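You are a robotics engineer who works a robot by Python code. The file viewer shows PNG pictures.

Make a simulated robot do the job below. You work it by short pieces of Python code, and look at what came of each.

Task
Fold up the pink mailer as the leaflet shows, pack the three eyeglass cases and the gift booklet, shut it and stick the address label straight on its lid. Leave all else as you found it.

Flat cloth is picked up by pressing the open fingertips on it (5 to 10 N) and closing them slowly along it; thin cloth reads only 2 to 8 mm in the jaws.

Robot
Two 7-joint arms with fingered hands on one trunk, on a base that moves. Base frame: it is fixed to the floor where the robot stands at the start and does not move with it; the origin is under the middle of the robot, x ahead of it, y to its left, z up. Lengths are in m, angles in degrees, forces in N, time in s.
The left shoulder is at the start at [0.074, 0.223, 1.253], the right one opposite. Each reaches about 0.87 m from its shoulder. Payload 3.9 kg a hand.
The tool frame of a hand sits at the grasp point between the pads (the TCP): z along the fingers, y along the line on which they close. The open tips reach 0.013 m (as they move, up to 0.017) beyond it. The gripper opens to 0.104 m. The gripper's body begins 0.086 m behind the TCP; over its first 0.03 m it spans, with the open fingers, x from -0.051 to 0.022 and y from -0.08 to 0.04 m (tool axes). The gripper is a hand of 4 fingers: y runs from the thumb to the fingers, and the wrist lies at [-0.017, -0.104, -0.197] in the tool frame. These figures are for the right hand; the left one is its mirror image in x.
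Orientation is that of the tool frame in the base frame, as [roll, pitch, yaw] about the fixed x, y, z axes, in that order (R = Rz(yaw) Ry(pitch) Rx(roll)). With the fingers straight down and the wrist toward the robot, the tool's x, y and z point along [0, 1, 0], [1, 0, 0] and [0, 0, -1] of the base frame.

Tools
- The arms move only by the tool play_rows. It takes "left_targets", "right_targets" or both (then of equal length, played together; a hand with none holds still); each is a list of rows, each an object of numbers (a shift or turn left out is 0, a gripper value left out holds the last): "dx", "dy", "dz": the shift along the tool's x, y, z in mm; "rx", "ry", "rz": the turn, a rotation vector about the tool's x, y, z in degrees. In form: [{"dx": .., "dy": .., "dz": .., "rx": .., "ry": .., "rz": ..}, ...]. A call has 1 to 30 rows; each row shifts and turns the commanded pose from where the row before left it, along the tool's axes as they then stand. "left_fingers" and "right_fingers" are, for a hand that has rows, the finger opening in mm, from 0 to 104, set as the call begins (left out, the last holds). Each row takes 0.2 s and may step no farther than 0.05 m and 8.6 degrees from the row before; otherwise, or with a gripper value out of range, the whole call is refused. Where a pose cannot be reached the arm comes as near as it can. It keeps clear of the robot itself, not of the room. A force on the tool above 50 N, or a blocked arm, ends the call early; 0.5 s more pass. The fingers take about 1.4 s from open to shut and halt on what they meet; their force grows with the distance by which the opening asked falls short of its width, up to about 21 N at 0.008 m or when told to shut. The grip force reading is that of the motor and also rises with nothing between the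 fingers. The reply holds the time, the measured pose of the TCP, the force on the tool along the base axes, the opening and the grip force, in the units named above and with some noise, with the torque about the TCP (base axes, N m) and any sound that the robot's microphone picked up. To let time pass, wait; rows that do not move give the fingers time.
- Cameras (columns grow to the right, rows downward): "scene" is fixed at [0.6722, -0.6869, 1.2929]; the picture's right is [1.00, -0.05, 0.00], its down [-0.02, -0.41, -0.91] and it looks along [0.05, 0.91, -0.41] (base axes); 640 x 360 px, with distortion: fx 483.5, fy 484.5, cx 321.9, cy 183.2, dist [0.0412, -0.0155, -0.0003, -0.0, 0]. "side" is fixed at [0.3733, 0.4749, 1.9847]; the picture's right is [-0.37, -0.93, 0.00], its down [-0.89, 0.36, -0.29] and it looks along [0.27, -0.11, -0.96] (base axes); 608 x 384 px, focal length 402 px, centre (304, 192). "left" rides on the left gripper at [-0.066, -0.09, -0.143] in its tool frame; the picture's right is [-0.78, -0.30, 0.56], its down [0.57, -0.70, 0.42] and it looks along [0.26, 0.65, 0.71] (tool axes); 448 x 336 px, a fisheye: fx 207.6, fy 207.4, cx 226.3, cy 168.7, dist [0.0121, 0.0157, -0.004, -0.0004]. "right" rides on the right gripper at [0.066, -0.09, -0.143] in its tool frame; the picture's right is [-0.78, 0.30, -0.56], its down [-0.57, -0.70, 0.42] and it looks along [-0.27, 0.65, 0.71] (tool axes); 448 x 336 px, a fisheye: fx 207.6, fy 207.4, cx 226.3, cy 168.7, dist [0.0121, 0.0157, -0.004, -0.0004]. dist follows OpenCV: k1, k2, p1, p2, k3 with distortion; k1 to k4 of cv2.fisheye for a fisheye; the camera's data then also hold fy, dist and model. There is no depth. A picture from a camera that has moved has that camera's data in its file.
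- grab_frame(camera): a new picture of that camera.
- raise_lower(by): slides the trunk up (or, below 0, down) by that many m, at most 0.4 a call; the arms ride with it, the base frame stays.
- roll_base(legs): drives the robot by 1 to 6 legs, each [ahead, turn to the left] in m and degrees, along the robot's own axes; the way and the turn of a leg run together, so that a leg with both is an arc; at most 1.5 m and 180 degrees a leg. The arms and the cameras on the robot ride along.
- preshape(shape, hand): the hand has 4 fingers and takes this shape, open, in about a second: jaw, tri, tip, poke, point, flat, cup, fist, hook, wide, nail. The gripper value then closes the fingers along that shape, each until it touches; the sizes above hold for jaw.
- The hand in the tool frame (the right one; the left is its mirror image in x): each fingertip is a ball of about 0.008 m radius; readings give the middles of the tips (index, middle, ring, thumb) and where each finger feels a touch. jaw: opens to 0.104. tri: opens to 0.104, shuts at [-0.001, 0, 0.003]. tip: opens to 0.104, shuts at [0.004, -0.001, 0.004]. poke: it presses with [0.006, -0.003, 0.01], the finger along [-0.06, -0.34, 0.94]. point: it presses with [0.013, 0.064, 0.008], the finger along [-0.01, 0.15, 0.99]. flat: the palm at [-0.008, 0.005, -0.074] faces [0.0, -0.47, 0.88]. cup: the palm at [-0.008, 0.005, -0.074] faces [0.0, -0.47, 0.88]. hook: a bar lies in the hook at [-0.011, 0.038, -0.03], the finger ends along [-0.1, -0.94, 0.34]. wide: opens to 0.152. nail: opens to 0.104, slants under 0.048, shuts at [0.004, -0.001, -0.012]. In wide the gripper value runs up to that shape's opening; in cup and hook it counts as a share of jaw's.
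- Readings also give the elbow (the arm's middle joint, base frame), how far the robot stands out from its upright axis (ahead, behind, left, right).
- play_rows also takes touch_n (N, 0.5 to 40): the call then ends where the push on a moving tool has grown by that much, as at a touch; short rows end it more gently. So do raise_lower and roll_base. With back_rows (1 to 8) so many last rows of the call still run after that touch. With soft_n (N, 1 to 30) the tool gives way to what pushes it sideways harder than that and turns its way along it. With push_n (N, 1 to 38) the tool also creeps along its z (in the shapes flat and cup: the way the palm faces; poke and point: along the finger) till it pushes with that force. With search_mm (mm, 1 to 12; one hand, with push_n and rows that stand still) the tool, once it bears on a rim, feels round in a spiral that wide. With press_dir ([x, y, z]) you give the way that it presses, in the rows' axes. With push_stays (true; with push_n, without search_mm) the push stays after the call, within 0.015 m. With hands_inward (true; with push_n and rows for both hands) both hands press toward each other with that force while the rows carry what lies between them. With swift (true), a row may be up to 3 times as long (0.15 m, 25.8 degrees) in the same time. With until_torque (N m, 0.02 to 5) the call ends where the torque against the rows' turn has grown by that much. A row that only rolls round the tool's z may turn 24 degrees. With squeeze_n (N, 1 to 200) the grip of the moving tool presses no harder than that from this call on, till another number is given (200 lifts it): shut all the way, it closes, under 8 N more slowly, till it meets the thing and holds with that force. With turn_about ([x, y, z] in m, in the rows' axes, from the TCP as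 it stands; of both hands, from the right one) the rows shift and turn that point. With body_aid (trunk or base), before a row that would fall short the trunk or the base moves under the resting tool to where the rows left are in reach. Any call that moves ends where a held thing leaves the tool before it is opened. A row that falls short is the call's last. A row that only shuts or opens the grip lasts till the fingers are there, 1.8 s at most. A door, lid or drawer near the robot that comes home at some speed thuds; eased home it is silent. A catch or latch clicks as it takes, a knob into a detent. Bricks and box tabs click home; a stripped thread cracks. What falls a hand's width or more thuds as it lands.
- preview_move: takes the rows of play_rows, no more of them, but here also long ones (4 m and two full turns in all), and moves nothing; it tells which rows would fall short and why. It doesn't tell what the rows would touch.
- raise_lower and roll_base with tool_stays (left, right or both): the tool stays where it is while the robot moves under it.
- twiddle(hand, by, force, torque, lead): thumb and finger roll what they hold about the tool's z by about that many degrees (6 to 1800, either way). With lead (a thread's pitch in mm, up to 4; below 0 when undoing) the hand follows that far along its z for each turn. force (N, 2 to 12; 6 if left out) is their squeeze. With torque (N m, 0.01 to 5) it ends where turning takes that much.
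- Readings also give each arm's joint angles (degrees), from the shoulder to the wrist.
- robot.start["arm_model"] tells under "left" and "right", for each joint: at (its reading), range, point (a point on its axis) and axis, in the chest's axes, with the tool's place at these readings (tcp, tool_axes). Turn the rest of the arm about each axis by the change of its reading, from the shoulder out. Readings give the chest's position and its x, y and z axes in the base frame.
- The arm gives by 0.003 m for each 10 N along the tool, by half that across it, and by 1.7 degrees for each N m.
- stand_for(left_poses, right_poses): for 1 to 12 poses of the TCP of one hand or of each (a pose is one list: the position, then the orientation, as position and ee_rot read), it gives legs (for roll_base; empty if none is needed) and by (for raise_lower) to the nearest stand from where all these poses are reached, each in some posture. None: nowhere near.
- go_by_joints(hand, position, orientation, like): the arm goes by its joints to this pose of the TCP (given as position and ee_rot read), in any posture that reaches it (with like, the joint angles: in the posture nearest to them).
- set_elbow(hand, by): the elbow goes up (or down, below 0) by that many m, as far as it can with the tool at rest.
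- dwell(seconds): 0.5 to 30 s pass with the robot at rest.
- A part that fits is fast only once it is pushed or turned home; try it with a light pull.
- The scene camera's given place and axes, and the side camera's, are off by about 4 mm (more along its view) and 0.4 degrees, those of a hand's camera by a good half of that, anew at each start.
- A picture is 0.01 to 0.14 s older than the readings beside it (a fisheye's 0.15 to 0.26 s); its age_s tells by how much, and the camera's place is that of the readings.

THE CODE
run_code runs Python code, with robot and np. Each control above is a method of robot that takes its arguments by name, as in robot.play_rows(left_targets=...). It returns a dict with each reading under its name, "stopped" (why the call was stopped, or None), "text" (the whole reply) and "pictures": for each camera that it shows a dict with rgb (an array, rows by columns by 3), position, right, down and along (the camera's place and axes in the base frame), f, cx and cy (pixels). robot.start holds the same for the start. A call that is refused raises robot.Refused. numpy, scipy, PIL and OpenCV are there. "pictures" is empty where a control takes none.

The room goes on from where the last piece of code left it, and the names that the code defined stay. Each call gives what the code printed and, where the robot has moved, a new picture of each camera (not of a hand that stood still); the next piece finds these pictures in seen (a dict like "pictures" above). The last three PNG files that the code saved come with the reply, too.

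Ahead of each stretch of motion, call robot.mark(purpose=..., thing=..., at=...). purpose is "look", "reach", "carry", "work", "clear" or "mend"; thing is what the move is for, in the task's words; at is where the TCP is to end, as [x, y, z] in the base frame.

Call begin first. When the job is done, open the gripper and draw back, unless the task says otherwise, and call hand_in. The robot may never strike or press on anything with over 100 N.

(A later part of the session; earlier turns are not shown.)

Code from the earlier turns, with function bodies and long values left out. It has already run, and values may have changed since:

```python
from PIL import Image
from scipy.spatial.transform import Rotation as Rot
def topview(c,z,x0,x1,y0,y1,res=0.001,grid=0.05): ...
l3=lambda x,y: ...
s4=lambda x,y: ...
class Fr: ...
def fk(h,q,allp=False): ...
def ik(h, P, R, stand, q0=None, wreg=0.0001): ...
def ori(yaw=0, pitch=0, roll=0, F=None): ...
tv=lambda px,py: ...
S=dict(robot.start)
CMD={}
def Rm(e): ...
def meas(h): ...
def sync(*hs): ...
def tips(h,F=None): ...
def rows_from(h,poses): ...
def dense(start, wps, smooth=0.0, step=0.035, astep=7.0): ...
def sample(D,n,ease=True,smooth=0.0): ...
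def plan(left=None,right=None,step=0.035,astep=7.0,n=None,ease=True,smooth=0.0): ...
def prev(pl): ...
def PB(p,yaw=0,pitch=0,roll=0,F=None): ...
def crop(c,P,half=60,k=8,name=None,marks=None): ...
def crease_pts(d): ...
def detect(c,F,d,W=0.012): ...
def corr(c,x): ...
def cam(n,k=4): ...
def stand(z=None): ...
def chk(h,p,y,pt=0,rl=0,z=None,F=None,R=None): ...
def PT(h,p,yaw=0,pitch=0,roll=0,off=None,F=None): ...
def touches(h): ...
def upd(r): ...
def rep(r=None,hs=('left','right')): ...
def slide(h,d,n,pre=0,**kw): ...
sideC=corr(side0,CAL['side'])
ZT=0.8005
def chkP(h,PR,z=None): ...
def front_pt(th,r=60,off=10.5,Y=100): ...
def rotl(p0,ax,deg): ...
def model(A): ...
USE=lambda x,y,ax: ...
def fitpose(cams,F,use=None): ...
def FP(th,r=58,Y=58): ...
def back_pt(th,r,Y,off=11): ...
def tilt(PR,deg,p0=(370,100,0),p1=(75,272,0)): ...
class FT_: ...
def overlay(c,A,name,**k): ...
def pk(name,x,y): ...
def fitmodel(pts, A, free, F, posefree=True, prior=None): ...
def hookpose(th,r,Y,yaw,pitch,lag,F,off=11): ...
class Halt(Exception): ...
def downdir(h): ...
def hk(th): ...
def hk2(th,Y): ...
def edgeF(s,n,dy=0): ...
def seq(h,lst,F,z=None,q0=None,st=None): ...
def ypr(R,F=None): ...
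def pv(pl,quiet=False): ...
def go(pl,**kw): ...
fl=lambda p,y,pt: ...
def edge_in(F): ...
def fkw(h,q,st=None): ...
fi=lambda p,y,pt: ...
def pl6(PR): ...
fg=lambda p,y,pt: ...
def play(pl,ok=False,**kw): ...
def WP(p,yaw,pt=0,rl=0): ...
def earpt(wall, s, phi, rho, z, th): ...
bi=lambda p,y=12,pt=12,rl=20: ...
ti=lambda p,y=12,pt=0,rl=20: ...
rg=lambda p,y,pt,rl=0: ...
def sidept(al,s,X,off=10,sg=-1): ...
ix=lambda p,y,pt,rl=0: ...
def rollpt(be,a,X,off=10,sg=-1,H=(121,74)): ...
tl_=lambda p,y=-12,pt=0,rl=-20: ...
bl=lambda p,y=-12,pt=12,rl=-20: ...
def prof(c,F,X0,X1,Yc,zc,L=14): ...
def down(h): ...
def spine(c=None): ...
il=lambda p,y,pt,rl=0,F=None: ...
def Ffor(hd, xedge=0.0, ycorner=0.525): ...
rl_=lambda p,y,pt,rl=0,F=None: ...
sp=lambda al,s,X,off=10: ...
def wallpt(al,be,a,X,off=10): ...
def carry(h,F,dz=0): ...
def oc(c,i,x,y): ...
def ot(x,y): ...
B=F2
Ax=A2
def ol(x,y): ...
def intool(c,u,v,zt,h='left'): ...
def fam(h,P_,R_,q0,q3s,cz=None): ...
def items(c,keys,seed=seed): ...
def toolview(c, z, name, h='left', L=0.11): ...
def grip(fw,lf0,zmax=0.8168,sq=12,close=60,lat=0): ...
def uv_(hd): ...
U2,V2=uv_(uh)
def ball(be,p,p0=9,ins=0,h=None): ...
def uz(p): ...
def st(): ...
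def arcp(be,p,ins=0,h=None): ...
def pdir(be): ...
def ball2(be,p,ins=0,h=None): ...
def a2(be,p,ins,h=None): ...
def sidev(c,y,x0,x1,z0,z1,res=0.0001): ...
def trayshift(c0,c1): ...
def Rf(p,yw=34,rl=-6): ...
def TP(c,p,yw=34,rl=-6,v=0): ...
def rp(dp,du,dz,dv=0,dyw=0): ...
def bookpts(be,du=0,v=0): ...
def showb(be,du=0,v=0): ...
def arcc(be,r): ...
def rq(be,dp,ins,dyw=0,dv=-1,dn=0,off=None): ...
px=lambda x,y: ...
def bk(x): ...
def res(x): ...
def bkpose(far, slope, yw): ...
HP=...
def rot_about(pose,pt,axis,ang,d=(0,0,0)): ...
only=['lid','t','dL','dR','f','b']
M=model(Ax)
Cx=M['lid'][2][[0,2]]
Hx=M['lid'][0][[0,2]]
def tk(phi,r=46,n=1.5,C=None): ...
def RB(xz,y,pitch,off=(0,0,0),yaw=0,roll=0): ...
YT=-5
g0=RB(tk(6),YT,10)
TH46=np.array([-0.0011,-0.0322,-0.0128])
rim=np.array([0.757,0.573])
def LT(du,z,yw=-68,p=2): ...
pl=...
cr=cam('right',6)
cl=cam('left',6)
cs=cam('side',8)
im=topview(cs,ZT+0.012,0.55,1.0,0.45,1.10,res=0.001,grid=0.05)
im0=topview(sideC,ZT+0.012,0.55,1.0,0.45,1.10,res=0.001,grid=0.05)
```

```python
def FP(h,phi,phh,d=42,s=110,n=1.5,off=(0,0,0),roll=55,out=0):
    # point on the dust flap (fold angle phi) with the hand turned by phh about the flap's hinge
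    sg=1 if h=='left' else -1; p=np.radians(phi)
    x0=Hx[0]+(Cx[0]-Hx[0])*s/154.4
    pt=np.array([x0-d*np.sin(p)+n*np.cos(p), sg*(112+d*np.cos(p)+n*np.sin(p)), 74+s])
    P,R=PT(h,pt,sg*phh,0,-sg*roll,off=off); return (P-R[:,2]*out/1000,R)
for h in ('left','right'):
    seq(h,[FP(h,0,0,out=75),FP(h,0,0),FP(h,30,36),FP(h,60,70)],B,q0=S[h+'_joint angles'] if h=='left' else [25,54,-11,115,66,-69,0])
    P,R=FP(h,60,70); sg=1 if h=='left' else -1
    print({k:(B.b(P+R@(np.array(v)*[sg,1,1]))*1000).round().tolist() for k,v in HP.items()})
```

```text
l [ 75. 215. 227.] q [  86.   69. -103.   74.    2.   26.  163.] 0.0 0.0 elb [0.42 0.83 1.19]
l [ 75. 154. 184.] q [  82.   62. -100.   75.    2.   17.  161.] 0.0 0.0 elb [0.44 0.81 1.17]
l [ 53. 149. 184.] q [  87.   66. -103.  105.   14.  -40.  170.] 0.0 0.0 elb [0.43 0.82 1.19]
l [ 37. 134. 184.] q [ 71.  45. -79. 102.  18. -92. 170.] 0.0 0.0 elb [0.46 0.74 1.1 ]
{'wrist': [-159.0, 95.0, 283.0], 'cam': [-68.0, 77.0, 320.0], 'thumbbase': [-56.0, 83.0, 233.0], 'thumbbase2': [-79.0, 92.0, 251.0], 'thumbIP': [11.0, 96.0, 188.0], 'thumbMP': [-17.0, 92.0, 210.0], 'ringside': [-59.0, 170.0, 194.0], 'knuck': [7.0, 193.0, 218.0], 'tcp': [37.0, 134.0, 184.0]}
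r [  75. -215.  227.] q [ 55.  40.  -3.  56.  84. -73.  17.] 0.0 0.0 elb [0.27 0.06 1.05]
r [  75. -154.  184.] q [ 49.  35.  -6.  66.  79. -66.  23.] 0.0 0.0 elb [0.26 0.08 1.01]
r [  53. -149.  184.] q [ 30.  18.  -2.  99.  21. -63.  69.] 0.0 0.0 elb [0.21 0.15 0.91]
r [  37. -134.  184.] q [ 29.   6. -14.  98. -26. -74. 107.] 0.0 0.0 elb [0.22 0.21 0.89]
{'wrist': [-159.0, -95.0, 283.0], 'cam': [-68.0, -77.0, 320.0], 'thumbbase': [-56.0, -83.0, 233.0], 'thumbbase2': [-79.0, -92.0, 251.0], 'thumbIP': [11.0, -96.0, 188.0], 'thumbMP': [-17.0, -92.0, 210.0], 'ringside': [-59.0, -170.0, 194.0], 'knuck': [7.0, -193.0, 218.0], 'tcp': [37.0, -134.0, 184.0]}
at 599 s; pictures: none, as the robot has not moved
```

```python
def LID(h,th,s,d,y,yaw,roll,off,dpitch=0):
    # point in the lid frame (lid tilted th from upright), hand riding with the lid
    sg=1 if h=='left' else -1; t=np.radians(th)
    pt=np.array([Hx[0]-s*np.sin(t)-d*np.cos(t),sg*y,Hx[1]+s*np.cos(t)-d*np.sin(t)])
    R=B.R@Rot.from_euler('y',-(th+dpitch),degrees=True).as_matrix()@ori(-sg*yaw,0,-sg*roll)
    return (B.w(pt/1000)-R@np.array(off),R)
TH36=(0,-0.026,0.003)
for h in ('left','right'):
  for q0 in ([30,25,-10,90,0,-60,10.],[60,50,-60,80,30,-10,80.]):
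    seq(h,[FP(h,0,0,out=75),FP(h,0,0),FP(h,30,36),FP(h,60,70),LID(h,2,115,38,122,20,30,TH36),LID(h,30,115,38,122,20,30,TH36),LID(h,60,115,38,122,20,30,TH36)],B,q0=q0); print()
pl=plan(left=[LT(-18,60),FP('left',0,0,out=85)],smooth=0.6)
r=robot.preview_move(left_targets=rows_from('left',pl['left']+[FP('left',0,0),FP('left',30,36),FP('left',60,70)])); print(r['text'][:1200])
```

```text
l [ 75. 215. 227.] q [ 48.  12.  16.  81.  46. -81.  30.] 0.0 0.0 elb [0.41 0.66 0.97]
l [ 75. 154. 184.] q [ 45.   6.  11.  81.  41. -75.  31.] 0.0 0.0 elb [0.39 0.64 0.95]
l [ 53. 149. 184.] q [ 31. -13.   2.  99. -10. -65.  65.] 0.0 0.0 elb [0.3  0.57 0.9 ]
l [ 37. 134. 184.] q [ 31. -17. -12.  88. -52. -74. 111.] 0.0 0.0 elb [0.29 0.55 0.9 ]
l [ 60. 115. 191.] q [ 57.   2.  10.  72.  30. -88.   9.] 0.0 0.0 elb [0.42 0.6  1.  ]
l [  7. 115. 169.] q [ 30.  -5.   1. 105.  25. -71.  -4.] 0.0 0.0 elb [0.32 0.61 0.89]
l [-31. 115. 121.] q [  5.   1. -11. 115.  40. -34. -33.] 0.0 0.0 elb [0.21 0.67 0.84]

l [ 75. 215. 227.] q [ 53.  58. -37.  85.  94. -43.  45.] 0.0 0.0 elb [0.42 0.83 1.08]
l [ 75. 154. 184.] q [ 53.  52. -43.  86.  84. -37.  53.] 0.0 0.0 elb [0.43 0.81 1.05]
l [ 53. 149. 184.] q [ 36.  36. -34. 103.  11. -60. 112.] 0.0 0.0 elb [0.38 0.77 0.95]
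l [ 37. 134. 184.] q [ 43.  20. -43.  94. -16. -92. 138.] 0.0 0.0 elb [0.4  0.69 0.95]
l [ 60. 115. 191.] q [ 55.  23. -15.  76.  55. -76.  23.] 0.0 0.0 elb [0.44 0.68 1.01]
l [  7. 115. 169.] q [ 29.  22. -17. 107.  36. -57.  18.] 0.0 0.0 elb [0.35 0.73 0.91]
l [-31. 115. 121.] q [  8.  20. -23. 113.  24. -19.  -1.] 0.0 0.0 elb [0.25 0.76 0.86]

r [  75. -215.  227.] q [ 60.  24.  24.  54.  55. -86.  12.] 0.0 0.0 elb [0.31 0.11 1.04]
r [  75. -154.  184.] q [ 53.  16.  22.  63.  51. -82.  15.] 0.0 0.0 elb [0.3  0.15 0.99]
r [  53. -149.  184.] q [ 37.  -6.  18.  97.   8. -70.  46.] 0.0 0.0 elb [0.26 0.25 0.91]
r [  37. -134.  184.] q [ 30. -18.   4.  96. -41. -64.  89.] 0.0 0.0 elb [0.23 0.32 0.9 ]
r [  60. -115.  191.] q [ 62.  12.  18.  60.  38. -92.  -5.] 0.1 0.0 elb [0.33 0.18 1.03]
r [   7. -115.  169.] q [ 36.  -0.  20.  99.  39. -82. -20.] 0.0 0.0 elb [0.25 0.22 0.91]
r [ -31. -115.  121.] q [ 17. -12.  24. 110.  59. -67. -59.] 0.0 0.0 elb [0.17 0.29 0.86]

r [  75. -215.  227.] q [ 58.  50. -23.  56. 103. -64.  17.] 0.0 0.0 elb [0.25 0.03 1.08]
r [  75. -154.  184.] q [ 53.  47. -26.  66.  99. -55.  23.] 0.0 0.0 elb [0.25 0.04 1.05]
r [  53. -149.  184.] q [ 29.  31. -12. 100.  27. -57.  81.] 0.0 0.0 elb [0.2  0.09 0.93]
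r [  37. -134.  184.] q [ 31.  19. -23. 100. -17. -78. 117.] 0.0 0.0 elb [0.22 0.15 0.91]
r [  60. -115.  191.] q [ 59.  22.   1.  62.  55. -86.   2.] 0.0 0.0 elb [0.31 0.13 1.03]
r [   7. -115.  169.] q [ 30.  16.   6. 100.  51. -71. -10.] 0.0 0.0 elb [0.22 0.15 0.91]
r [ -31. -115.  121.] q [ 10.   5.  11. 110.  68. -52. -51.] 0.0 0.0 elb [0.13 0.21 0.85]

every row is in reach
left fingertips at the last pose, as now bent (base frame): [[0.756, 0.435, 0.998], [0.704, 0.428, 1.001], [0.687, 0.433, 0.99], [0.718, 0.386, 0.992]]
at 599 s; pictures: scene, side
```

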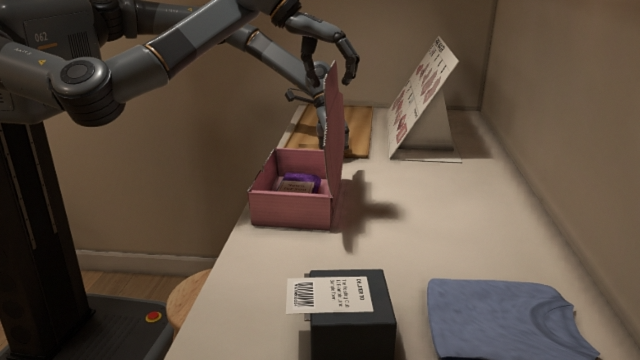

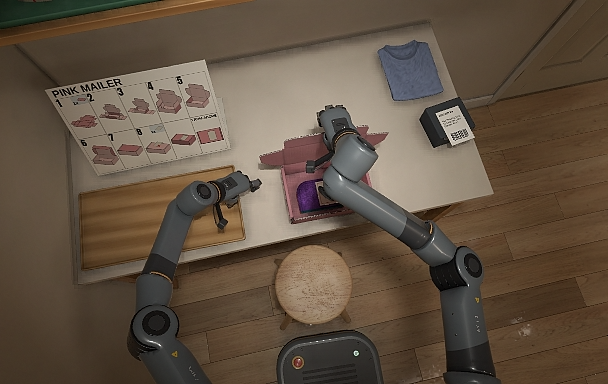

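```python
def wfk(h,q):
    stt=stand(); Rs=Rot.from_euler('z',stt[2],degrees=True).as_matrix(); p,r=fk(h,q)
    return Rs@p+[stt[0],stt[1],stt[3]],Rs@r
p1=LT(-10,70); q1,_,_,_=ik('left',*p1,stand(),np.array(S['left_joint angles']))
p2=FP('left',0,0,out=90); q2,_,_,_=ik('left',*p2,stand(),np.array([53,58,-37,85,94,-43,45.])); print(q1.round(),q2.round())
for f in np.linspace(0,1,9):
    P,R=wfk('left',q1+(q2-q1)*f); print(round(f,2),(B.b(P)*1000).round(),ypr(R),(B.b(P+R@np.array([0,0.05,-0.03]))*1000).round())
```

```text
[  80.   58. -104.   58.  -26.   42.  110.] [ 53.  59. -36.  84.  96. -45.  44.]
0.0 [ 38. 264.  58.] (np.float64(-57.2), np.float64(2.0), np.float64(-0.0)) [ 65. 222.  90.]
0.12 [ 84. 216. 120.] (np.float64(-50.9), np.float64(20.2), np.float64(-1.4)) [108. 189. 165.]
0.25 [124. 206. 180.] (np.float64(-42.0), np.float64(33.7), np.float64(-6.1)) [146. 193. 232.]
0.38 [154. 221. 223.] (np.float64(-32.4), np.float64(41.2), np.float64(-13.9)) [176. 223. 277.]
0.5 [171. 247. 242.] (np.float64(-22.9), np.float64(42.1), np.float64(-23.5)) [195. 261. 293.]
0.62 [172. 266. 241.] (np.float64(-14.0), np.float64(36.5), np.float64(-33.1)) [201. 289. 286.]
0.75 [156. 269. 231.] (np.float64(-6.0), np.float64(25.8), np.float64(-41.5)) [191. 298. 267.]
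0.88 [123. 254. 225.] (np.float64(-0.6), np.float64(12.4), np.float64(-48.5)) [166. 283. 252.]
1.0 [ 75. 228. 236.] (np.float64(0.0), np.float64(0.0), np.float64(-55.0)) [125. 252. 253.]
at 599 s; pictures: none, as the robot has not moved
```

```python
pl=plan(left=[LT(-18,60),PB((30,270,160),-30,0,-25),FP('left',0,0,out=95)],smooth=0.6)
pl['right']=[CMD['right']]*len(pl['left'])
robot.mark(purpose="reach",thing="mailer's tuck flap and left dust flap",at=[float(x) for x in pl['left'][-1][0]])
r=go(pl,rf=0,ok=True); print(S['right_fingertips'],S.get('right_touch'))
```

```text
t 602.3 stopped: None
  | right_touch: [[0.0062, -0.0007, 0.0038], [-0.0104, -0.0013, 0.0014], [-0.0295, -0.001, 0.0001], [-0.0001, -0.0041, 0.0029]]
  | left joints allow a turn about the tool's z of: [60.0, -10.0]
  | right joints allow a turn about the tool's z of: [70.0, -80.0]
left B pos [ 73.5 232.2 239. ] err [-1.1  0.3  0.5] F(B) [-0.5 -0.7  0.3] w 0.0474 gf 0.1 q [84, 70, -100, 72, -4, 30, 167] elb [0.42 0.84 1.19]
    tips [[103.4, 234.5, 253.0], [71.1, 276.8, 256.0], [66.7, 293.5, 245.0], [41.8, 242.4, 247.6]]
right B pos [ 66.4  -5.5 273.3] err [-1.8 -0.5 -1. ] F(B) [ 0.2  0.2 -0.3] w 0.0 gf 20.8 q [71, 29, -41, 81, 34, -83, 47] elb [0.33 0.13 1.09]
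    tips [[71.2, 1.8, 269.9], [72.5, -15.8, 271.4], [70.5, -35.5, 271.7], [57.0, -5.8, 268.9]]
    touch(B) right [[66.3, 0.8, 269.5], [65.4, -15.9, 271.7], [65.5, -35.0, 272.9], [62.9, -5.6, 269.7]]
[[0.0072, 0.0042, 0.0042], [-0.0104, 0.0057, 0.0029], [-0.0301, 0.0037, 0.0022], [-0.0003, -0.01, 0.0027]] [[0.0062, -0.0007, 0.0038], [-0.0104, -0.0013, 0.0014], [-0.0295, -0.001, 0.0001], [-0.0001, -0.0041, 0.0029]]
at 602 s; pictures: scene, right, left, side
```

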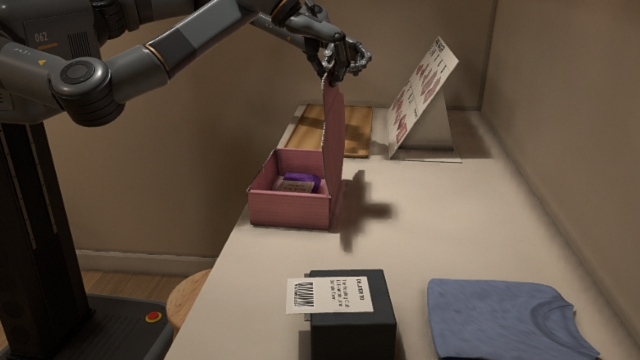

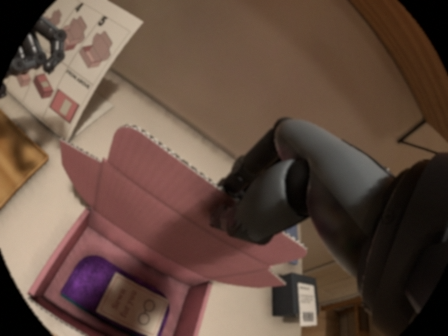

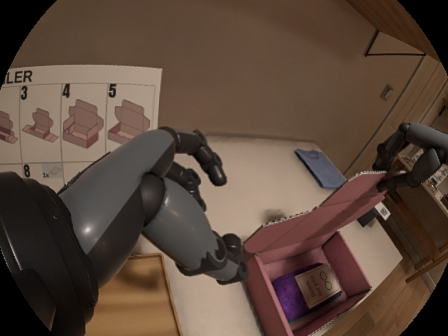

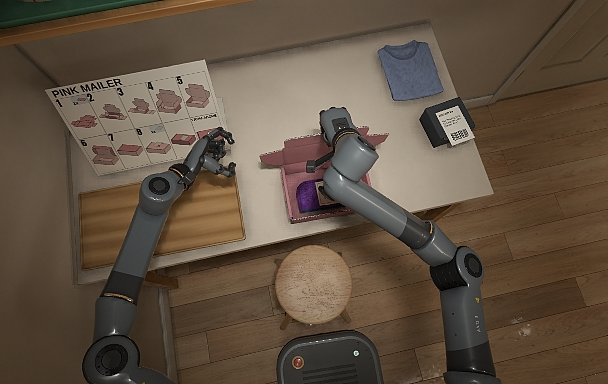

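```python
wps=[RB(tk(6+(p-10)*66/72,46,1.5+(p-10)/72*2),YT,p) for p in np.linspace(10,82,9)[1:]]
robot.mark(purpose="work",thing="mailer's tuck flap",at=[float(x) for x in wps[-1][0]])
r=go(plan(right=wps),ok=True,hold=1)
cc=cam('scene',6); cl=cam('left',6)
A1=dict(Ax,t=70); overlay(cc,A1,'a.png',F=B,only=only); overlay(cl,A1,'b.png',F=B,only=only)
```

```text
t 605.0 stopped: None
  | right_touch: [[0.0091, 0.0066, -0.0169], [-0.0106, -0.0003, 0.0014], [-0.0298, -0.0004, -0.001], [-0.0002, -0.0037, 0.0034]]
  | right joints allow a turn about the tool's z of: [110.0, -220.0]
right B pos [ 28.5  -5.2 245.8] err [-0.3 -0.2 -0.1] F(B) [-0.7 -0.3  0.2] w 0.0 gf 21.0 q [39, 36, -52, 88, -76, -54, 118] elb [0.23 0.09 0.96]
    tips [[33.3, 2.0, 249.3], [32.2, -15.6, 251.1], [30.4, -35.1, 251.5], [29.8, -5.4, 236.5]]
    touch(B) right [[12.7, 3.9, 254.8], [29.8, -15.8, 245.4], [27.5, -35.0, 245.8], [31.3, -5.5, 241.6]]
at 605 s; pictures: scene, right, side, a.png, b.png
```

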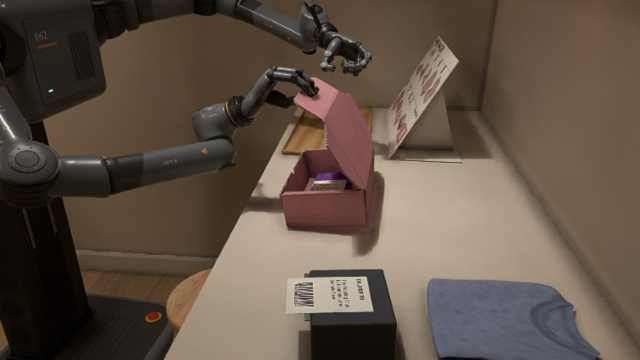

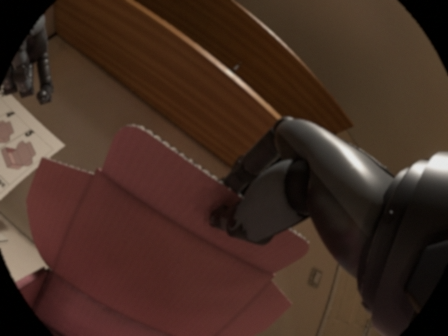

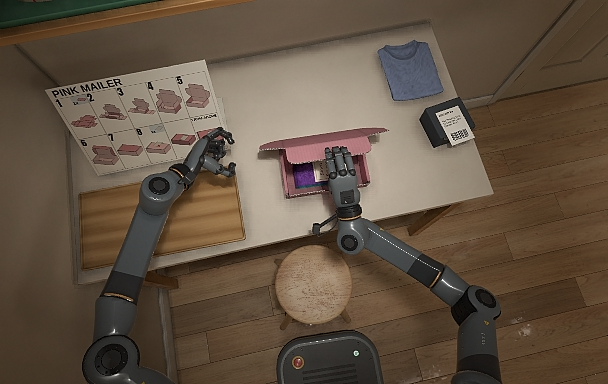

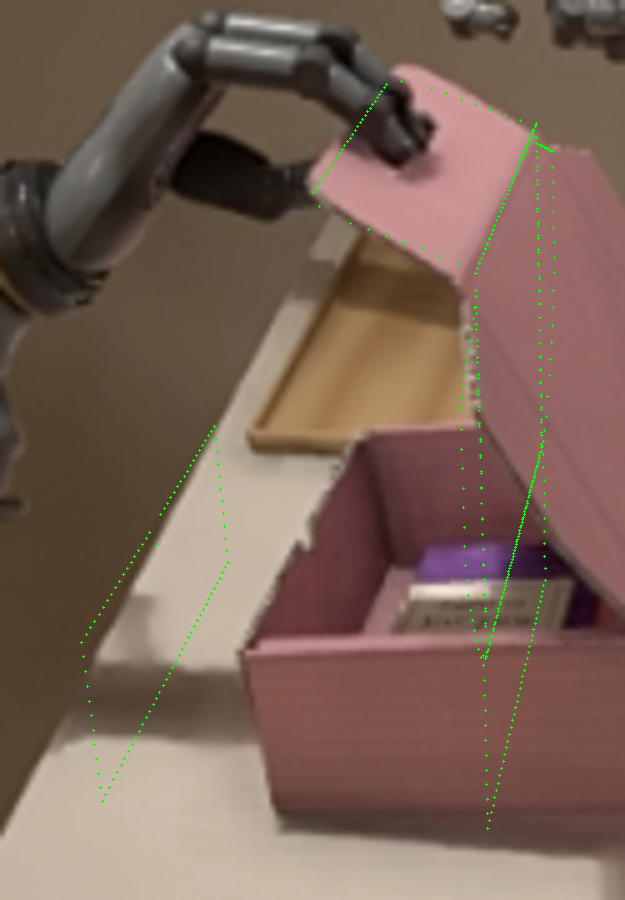

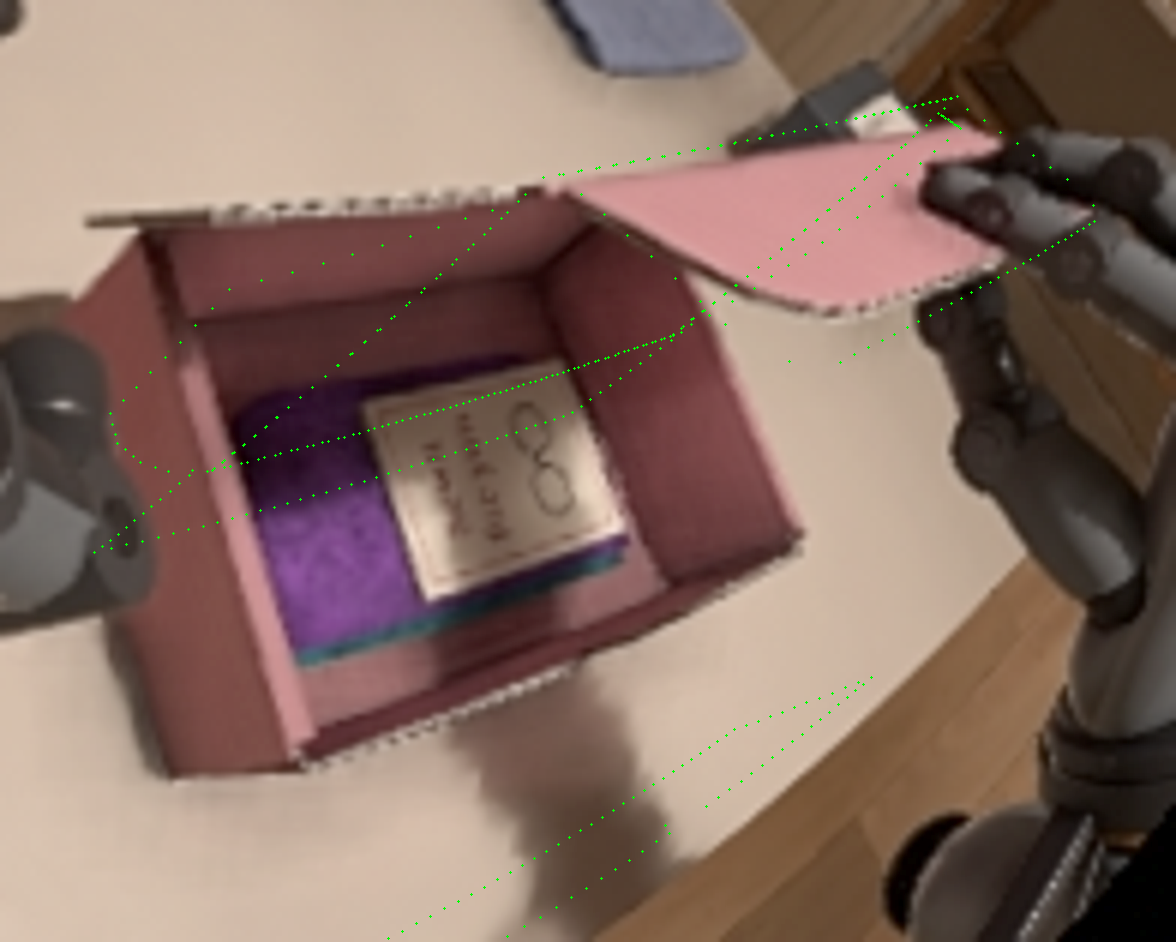

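```python
cs=cam('side',8); cr=cam('right',6)
F1=Fr(*B.w(np.array([0.066,0,0]))[:2],B.yaw,ZT); A1=dict(Ax,t=38,lid=25,ry=-4,dz=5)
onl=['floor','lid','t','dL','dR','f','b','sR','sL']
overlay(cc,A1,'a.png',F=F1,only=onl); overlay(cs,A1,'b.png',F=F1,only=onl); overlay(cl,A1,'c.png',F=F1,only=onl)
```

```text
at 605 s; pictures: a.png, b.png, c.png
```

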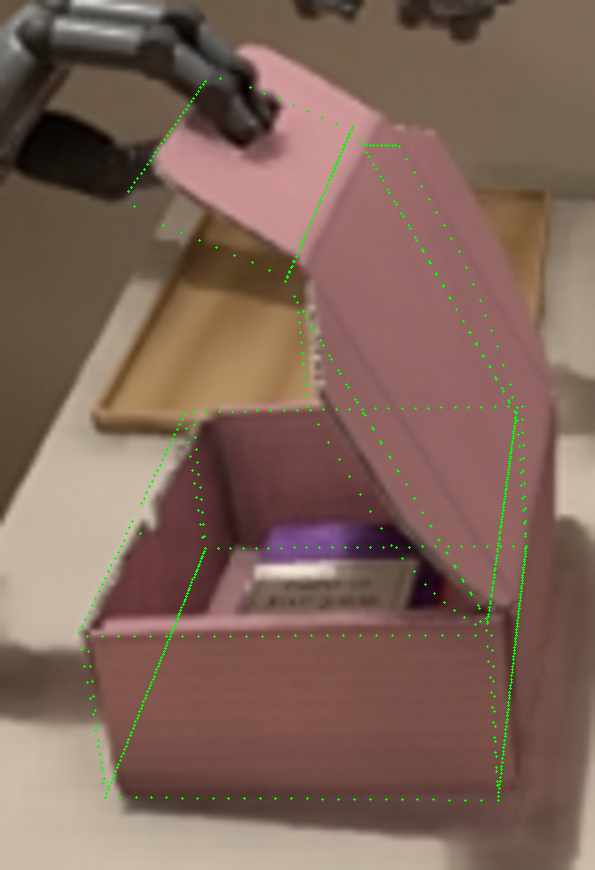

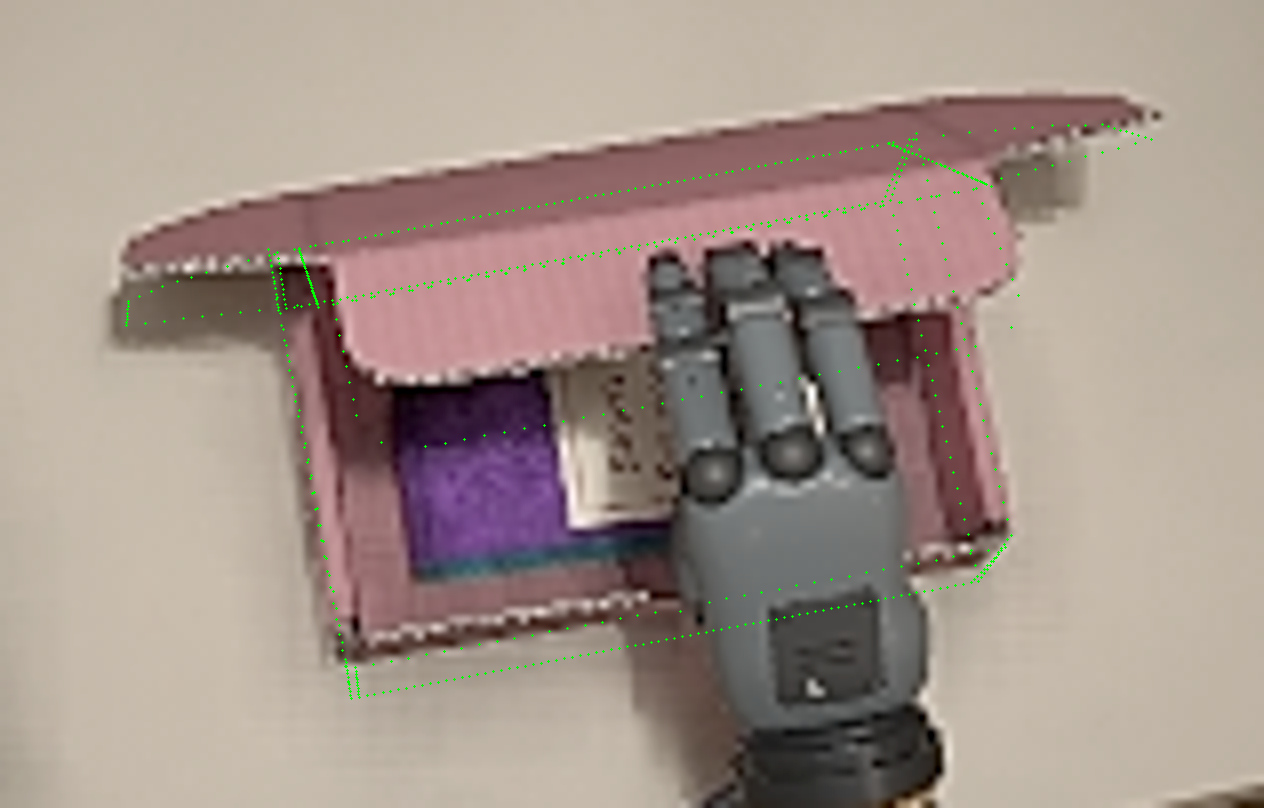

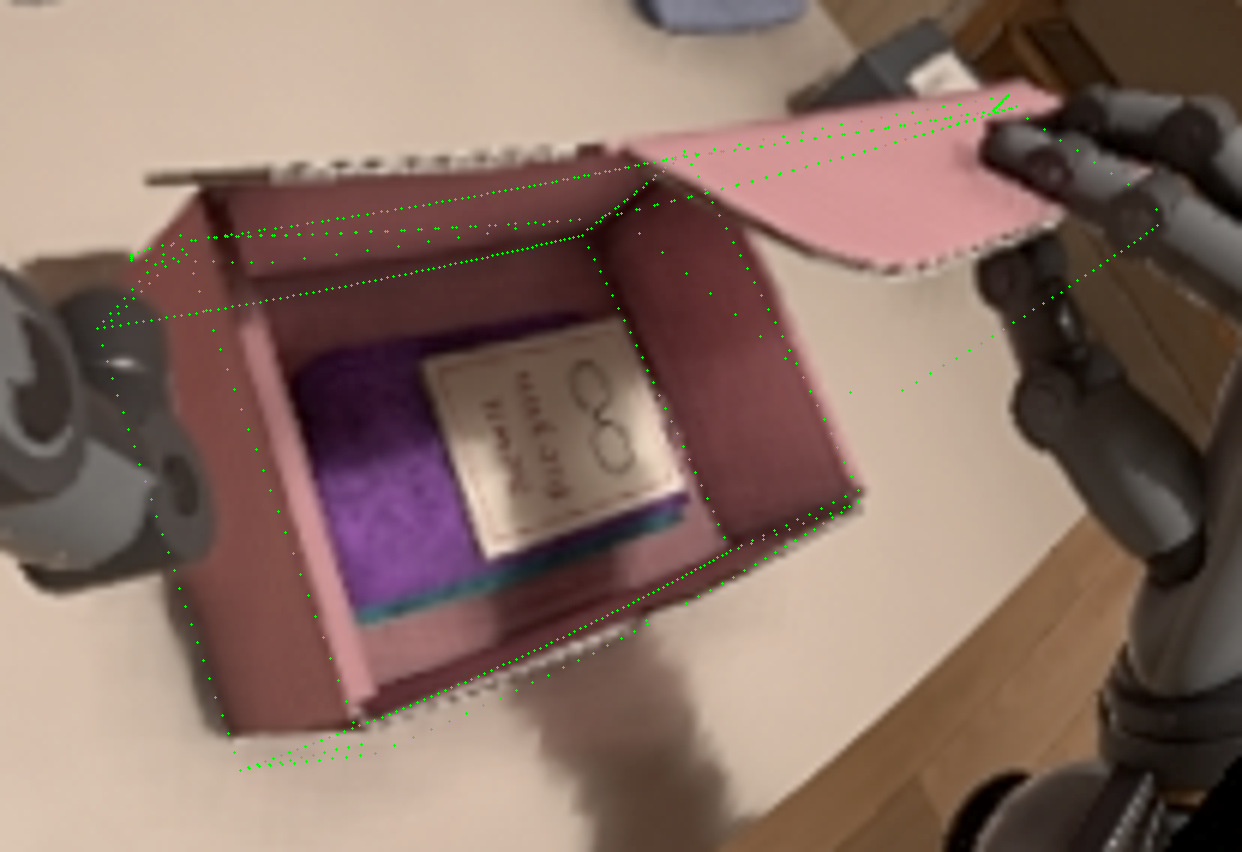

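```python
pts=[('f',6,pk('a.png',88,622)),('floor',0,pk('a.png',120,797)),('b',3,pk('a.png',508,612)),('lid',3,pk('a.png',305,268)),('lid',2,pk('a.png',385,118)),('t',3,pk('a.png',245,48)),
('f',2,pk('b.png',345,655)),('f',6,pk('b.png',1005,535)),('dL',5,pk('b.png',125,275)),('dR',5,pk('b.png',1160,115)),('t',4,pk('b.png',395,380)),('t',5,pk('b.png',975,300)),
('f',2,pk('c.png',358,718)),('f',6,pk('c.png',862,497)),('floor',3,pk('c.png',235,730)),('b',2,pk('c.png',205,192)),('lid',2,pk('c.png',600,150))]
A1,F1=fitmodel(pts,A1,['ry','dz','lid','t','rx'],F1)
print((B.b(F1.o)*1000).round(1),F1.yaw-B.yaw)
M1=model(A1)
for n in ('sL','lid','t','dL'): print(n,(B.b(F1.w(M1[n]/1000))*1000).round().tolist())
overlay(cc,A1,'a.png',F=F1,only=onl)
```

```text
pose [  0.7553   0.2641 -12.4485] {'f': 86.9, 'b': 91.7, 'lid': 22.4, 'sL': 90.0, 'pL': 90.0, 'iL': 90.0, 'sR': 90.0, 'pR': 90.0, 'iR': 90.0, 'efL': 90.0, 'ebL': 90.0, 'efR': 90.0, 'ebR': 90.0, 't': 32.1, 'dL': -0.9, 'dR': -1.6, 'ry': -5.8, 'dz': 9.8, 'rx': -0.5} res [0.3 1.1 0.  0.9 2.3 1.1 0.8 1.7 1.  1.  2.  0.  0.7 2.2 0.1 0.2 0.1 0.5
 0.  0.2 2.3 0.8 0.2 0.2 0.8 0.5 0.5 1.4 0.7 0.  0.8 1.1 0.4 0.3]
[75.8 -3.4  0. ] -1.672655621561569
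sL [[1.0, 122.0, 2.0], [158.0, 117.0, 18.0], [150.0, 118.0, 90.0], [-7.0, 123.0, 74.0]]
lid [[141.0, -117.0, 92.0], [148.0, 107.0, 90.0], [71.0, 111.0, 224.0], [65.0, -113.0, 226.0]]
t [[65.0, -108.0, 226.0], [71.0, 106.0, 224.0], [28.0, 107.0, 247.0], [16.0, 102.0, 253.0], [11.0, 89.0, 256.0], [6.0, -87.0, 257.0], [10.0, -100.0, 255.0], [21.0, -107.0, 249.0]]
dL [[147.0, 107.0, 92.0], [145.0, 126.0, 98.0], [138.0, 143.0, 111.0], [129.0, 159.0, 128.0], [118.0, 172.0, 148.0], [88.0, 173.0, 199.0], [76.0, 110.0, 216.0]]
at 605 s; pictures: a.png
```

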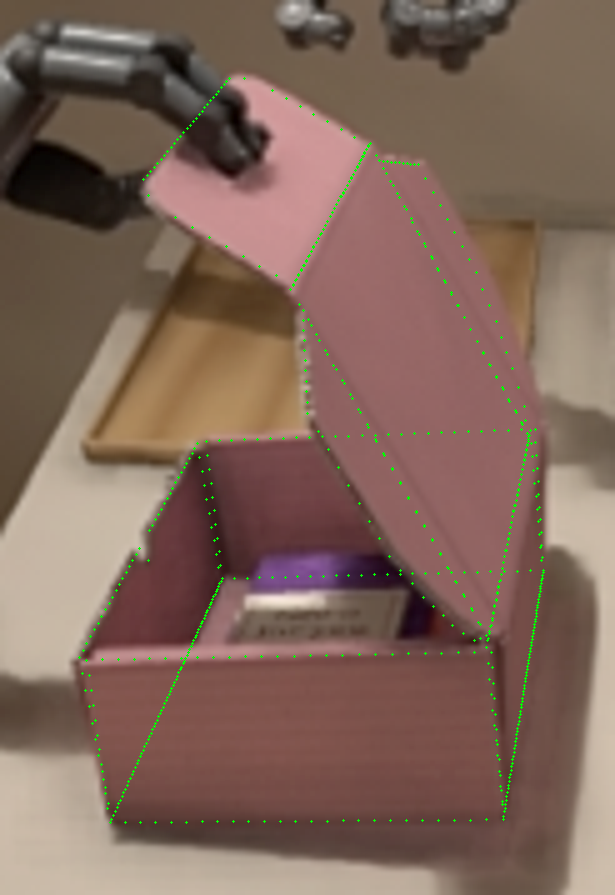

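```python
NP=(-0.003,-0.003,-0.0125)
def LW(x,y,z,yw=-77): return PT('left',(x,y,z),yw,14,12,off=NP)
tg=LW(20,118,61)
robot.mark(purpose="mend",thing="mailer (slid back)",at=[float(x) for x in tg[0]])
print({k:(B.b(tg[0]+tg[1]@np.array(v))*1000).round().tolist() for k,v in HP.items()})
r=go(plan(left=[PB((25,215,185),-35,6,-25),LW(15,130,112),tg],smooth=0.5))
cl=cam('left',6); overlay(cl,A1,'a.png',F=F1,only=onl)
```

```text
{'wrist': [-24.0, 254.0, 216.0], 'cam': [-88.0, 212.0, 151.0], 'thumbbase': [-9.0, 206.0, 113.0], 'thumbbase2': [-16.0, 212.0, 142.0], 'thumbIP': [19.0, 159.0, 52.0], 'thumbMP': [5.0, 177.0, 79.0], 'ringside': [53.0, 142.0, 146.0], 'knuck': [19.0, 82.0, 118.0], 'tcp': [27.0, 113.0, 50.0]}
t 608.9 stopped: None
  | left_touch: [-, [0.0104, 0.004, -0.0232], -, -]
  | right_touch: [[0.007, 0.0001, 0.0026], [-0.0109, 0.0009, 0.0015], [-0.0303, -0.0001, -0.001], [0.0007, -0.005, 0.0042]]
  | left joints allow a turn about the tool's z of: [50.0, -120.0]
left B pos [ 26.  114.2  54.5] err [-0.5  0.8  4. ] F(B) [-0.5  0.9  6.1] w 0.0474 gf 0.1 q [72, 48, -89, 62, -28, 35, 88] elb [0.46 0.76 1.1 ]
    tips [[18.5, 85.4, 69.1], [24.8, 127.9, 101.5], [40.5, 137.6, 110.1], [16.6, 147.0, 59.3]]
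    touch(B) left [None, [30.9, 117.0, 79.6], None, None]
at 609 s; pictures: scene, left, side, a.png
```

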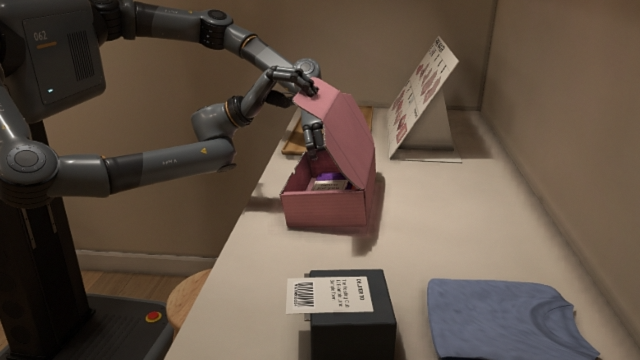

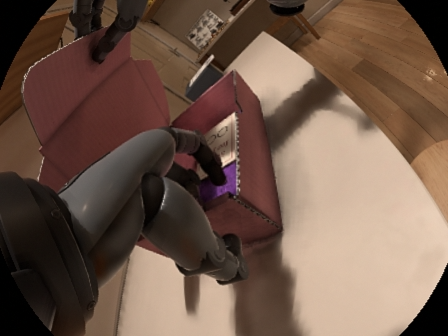

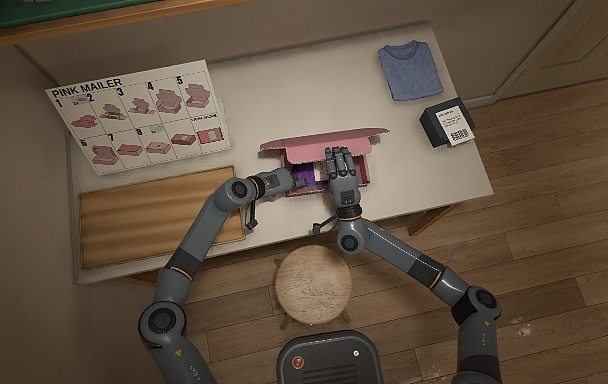

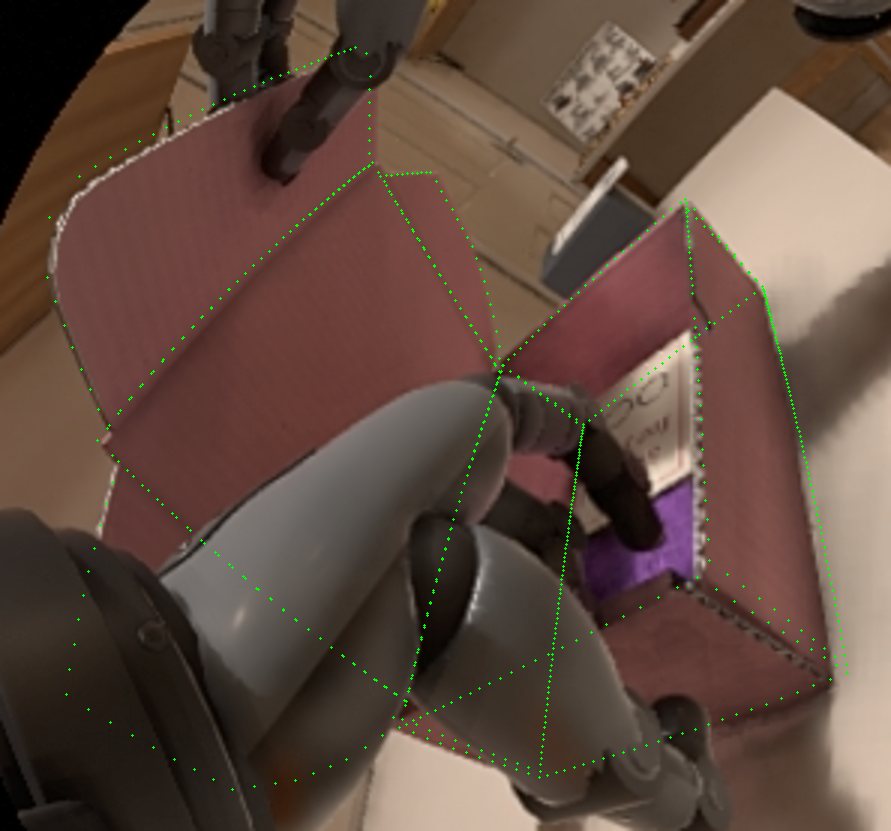

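```python
P,R=CMD['left']; P=P+[0,0,0.004]
r=go({'left':[(P,R)]*6},lf=0,squeeze_n=12,ok=True)
assert S['left_gripper_force']>6
pl=plan(left=[(P+B.R@np.array([-0.073,0.003,-0.002]),R)],right=[RB((58,246),YT,86),RB((84,241),YT,90)],n=9)
robot.mark(purpose="work",thing="mailer's tuck flap",at=[float(x) for x in pl['right'][-1][0]])
r=go(pl,ok=True,hold=1)
cc=cam('scene',6); cl=cam('left',6); cs=cam('side',6)
F1=Fr(*B.w(np.array([0.003,0,0]))[:2],B.yaw-1,ZT); A1=dict(Ax,t=80,lid=-19)
overlay(cc,A1,'a.png',F=F1,only=onl); overlay(cs,A1,'b.png',F=F1,only=onl); overlay(cl,A1,'c.png',F=F1,only=onl)
```

```text
t 610.6 stopped: None
  | left_mean force: [0.47, 0.6, 2.17]
  | left_touch: [[-0.0056, 0.0009, -0.0117], [0.0103, 0.0025, -0.0226], -, [-0.0025, -0.0081, -0.0122]]
  | right_mean force: [-0.5, -0.15, 0.09]
  | right_touch: [[0.0073, -0.0003, 0.0029], [-0.0113, 0.0009, 0.0014], [-0.0299, -0.0006, -0.0008], [-0.0001, -0.0047, 0.004]]
  | left joints allow a turn about the tool's z of: [50.0, -120.0]
left B pos [ 25.  112.3  55.4] err [-1.5 -1.1  0.9] F(B) [0.4 0.2 3. ] w 0.0071 gf 2.2 q [72, 48, -89, 63, -28, 35, 89] elb [0.45 0.76 1.11]
    tips [[16.7, 105.5, 66.9], [23.2, 127.2, 101.5], [39.5, 135.7, 111.0], [19.1, 129.5, 63.9]]
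    touch(B) left [[16.9, 112.5, 65.6], [29.6, 116.4, 79.6], None, [18.2, 121.8, 64.6]]
Traceback (most recent call last):
  File "code259", line 3, in <module>
    assert S['left_gripper_force']>6
           ^^^^^^^^^^^^^^^^^^^^^^^^^
AssertionError
at 611 s; pictures: scene, left, side
```

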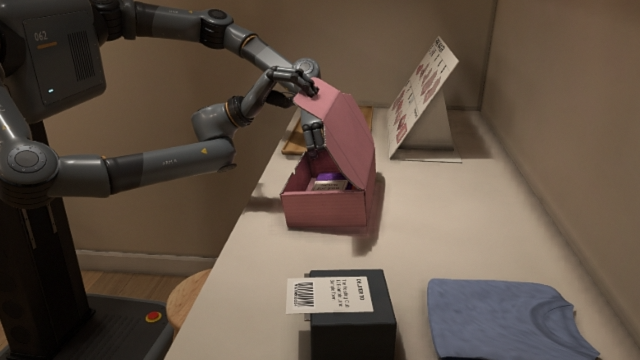

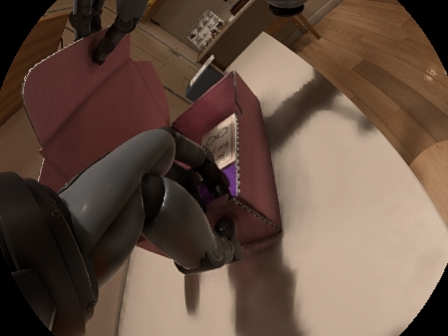

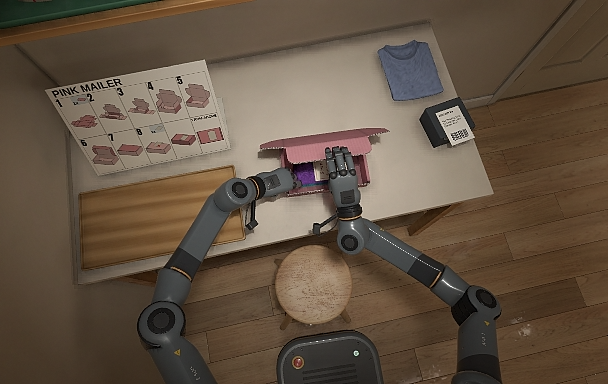

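```python
P,R=CMD['left']
pl=plan(left=[(P+B.R@np.array([-0.073,0.003,-0.002]),R)],right=[RB((58,246),YT,86),RB((84,241),YT,90)],n=9)
pl={h:[CMD[h]]+p for h,p in pl.items()}
robot.mark(purpose="work",thing="mailer's tuck flap",at=[float(x) for x in pl['right'][-1][0]])
r=go(pl,ok=True,hold=1)
cc=cam('scene',6); cl=cam('left',6); cs=cam('side',6)
F1=Fr(*B.w(np.array([0.003,0,0]))[:2],B.yaw-1,ZT); A1=dict(Ax,t=80,lid=-19)
overlay(cc,A1,'a.png',F=F1,only=onl); overlay(cs,A1,'b.png',F=F1,only=onl); overlay(cl,A1,'c.png',F=F1,only=onl)
```

```text
t 612.9 stopped: None
  | left_touch: [[-0.0069, 0.0025, -0.0114], -, -, [-0.0042, -0.009, -0.006]]
  | right_touch: [[0.0078, 0.004, -0.0171], [-0.0111, -0.001, 0.0007], [-0.0299, 0.0, -0.0024], [-0.0001, -0.0045, 0.0036]]
  | left joints allow a turn about the tool's z of: [360.0, -180.0]
  | right joints allow a turn about the tool's z of: [50.0, -340.0]
left B pos [-46.1 116.2  52.2] err [ 0.4 -0.3 -0.3] F(B) [ 3.9 -4.1  3.4] w 0.0021 gf 11.7 q [71, 60, -91, 85, -33, 25, 95] elb [0.44 0.82 1.13]
    tips [[-55.4, 110.2, 62.5], [-50.3, 132.0, 108.3], [-34.0, 139.4, 118.3], [-51.4, 131.9, 61.0]]
right B pos [ 82.   -2.9 242.3] err [-2.   2.1  1.3] F(B) [-2.1  4.3  0.1] w 0.0 gf 21.1 q [48, 30, -55, 66, -88, -57, 136] elb [0.27 0.11 0.98]
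    tips [[86.8, 4.0, 245.4], [85.1, -14.5, 245.6], [82.5, -32.6, 247.3], [85.5, -3.0, 231.3]]
    touch(B) left [[-55.1, 114.5, 62.2], None, None, [-53.1, 125.0, 54.9]]
    touch(B) right [[64.9, 4.8, 246.5], [82.8, -14.0, 241.3], [79.8, -32.8, 242.4], [85.5, -3.0, 237.8]]
at 613 s; pictures: scene, right, left, side, a.png, b.png, c.png
```

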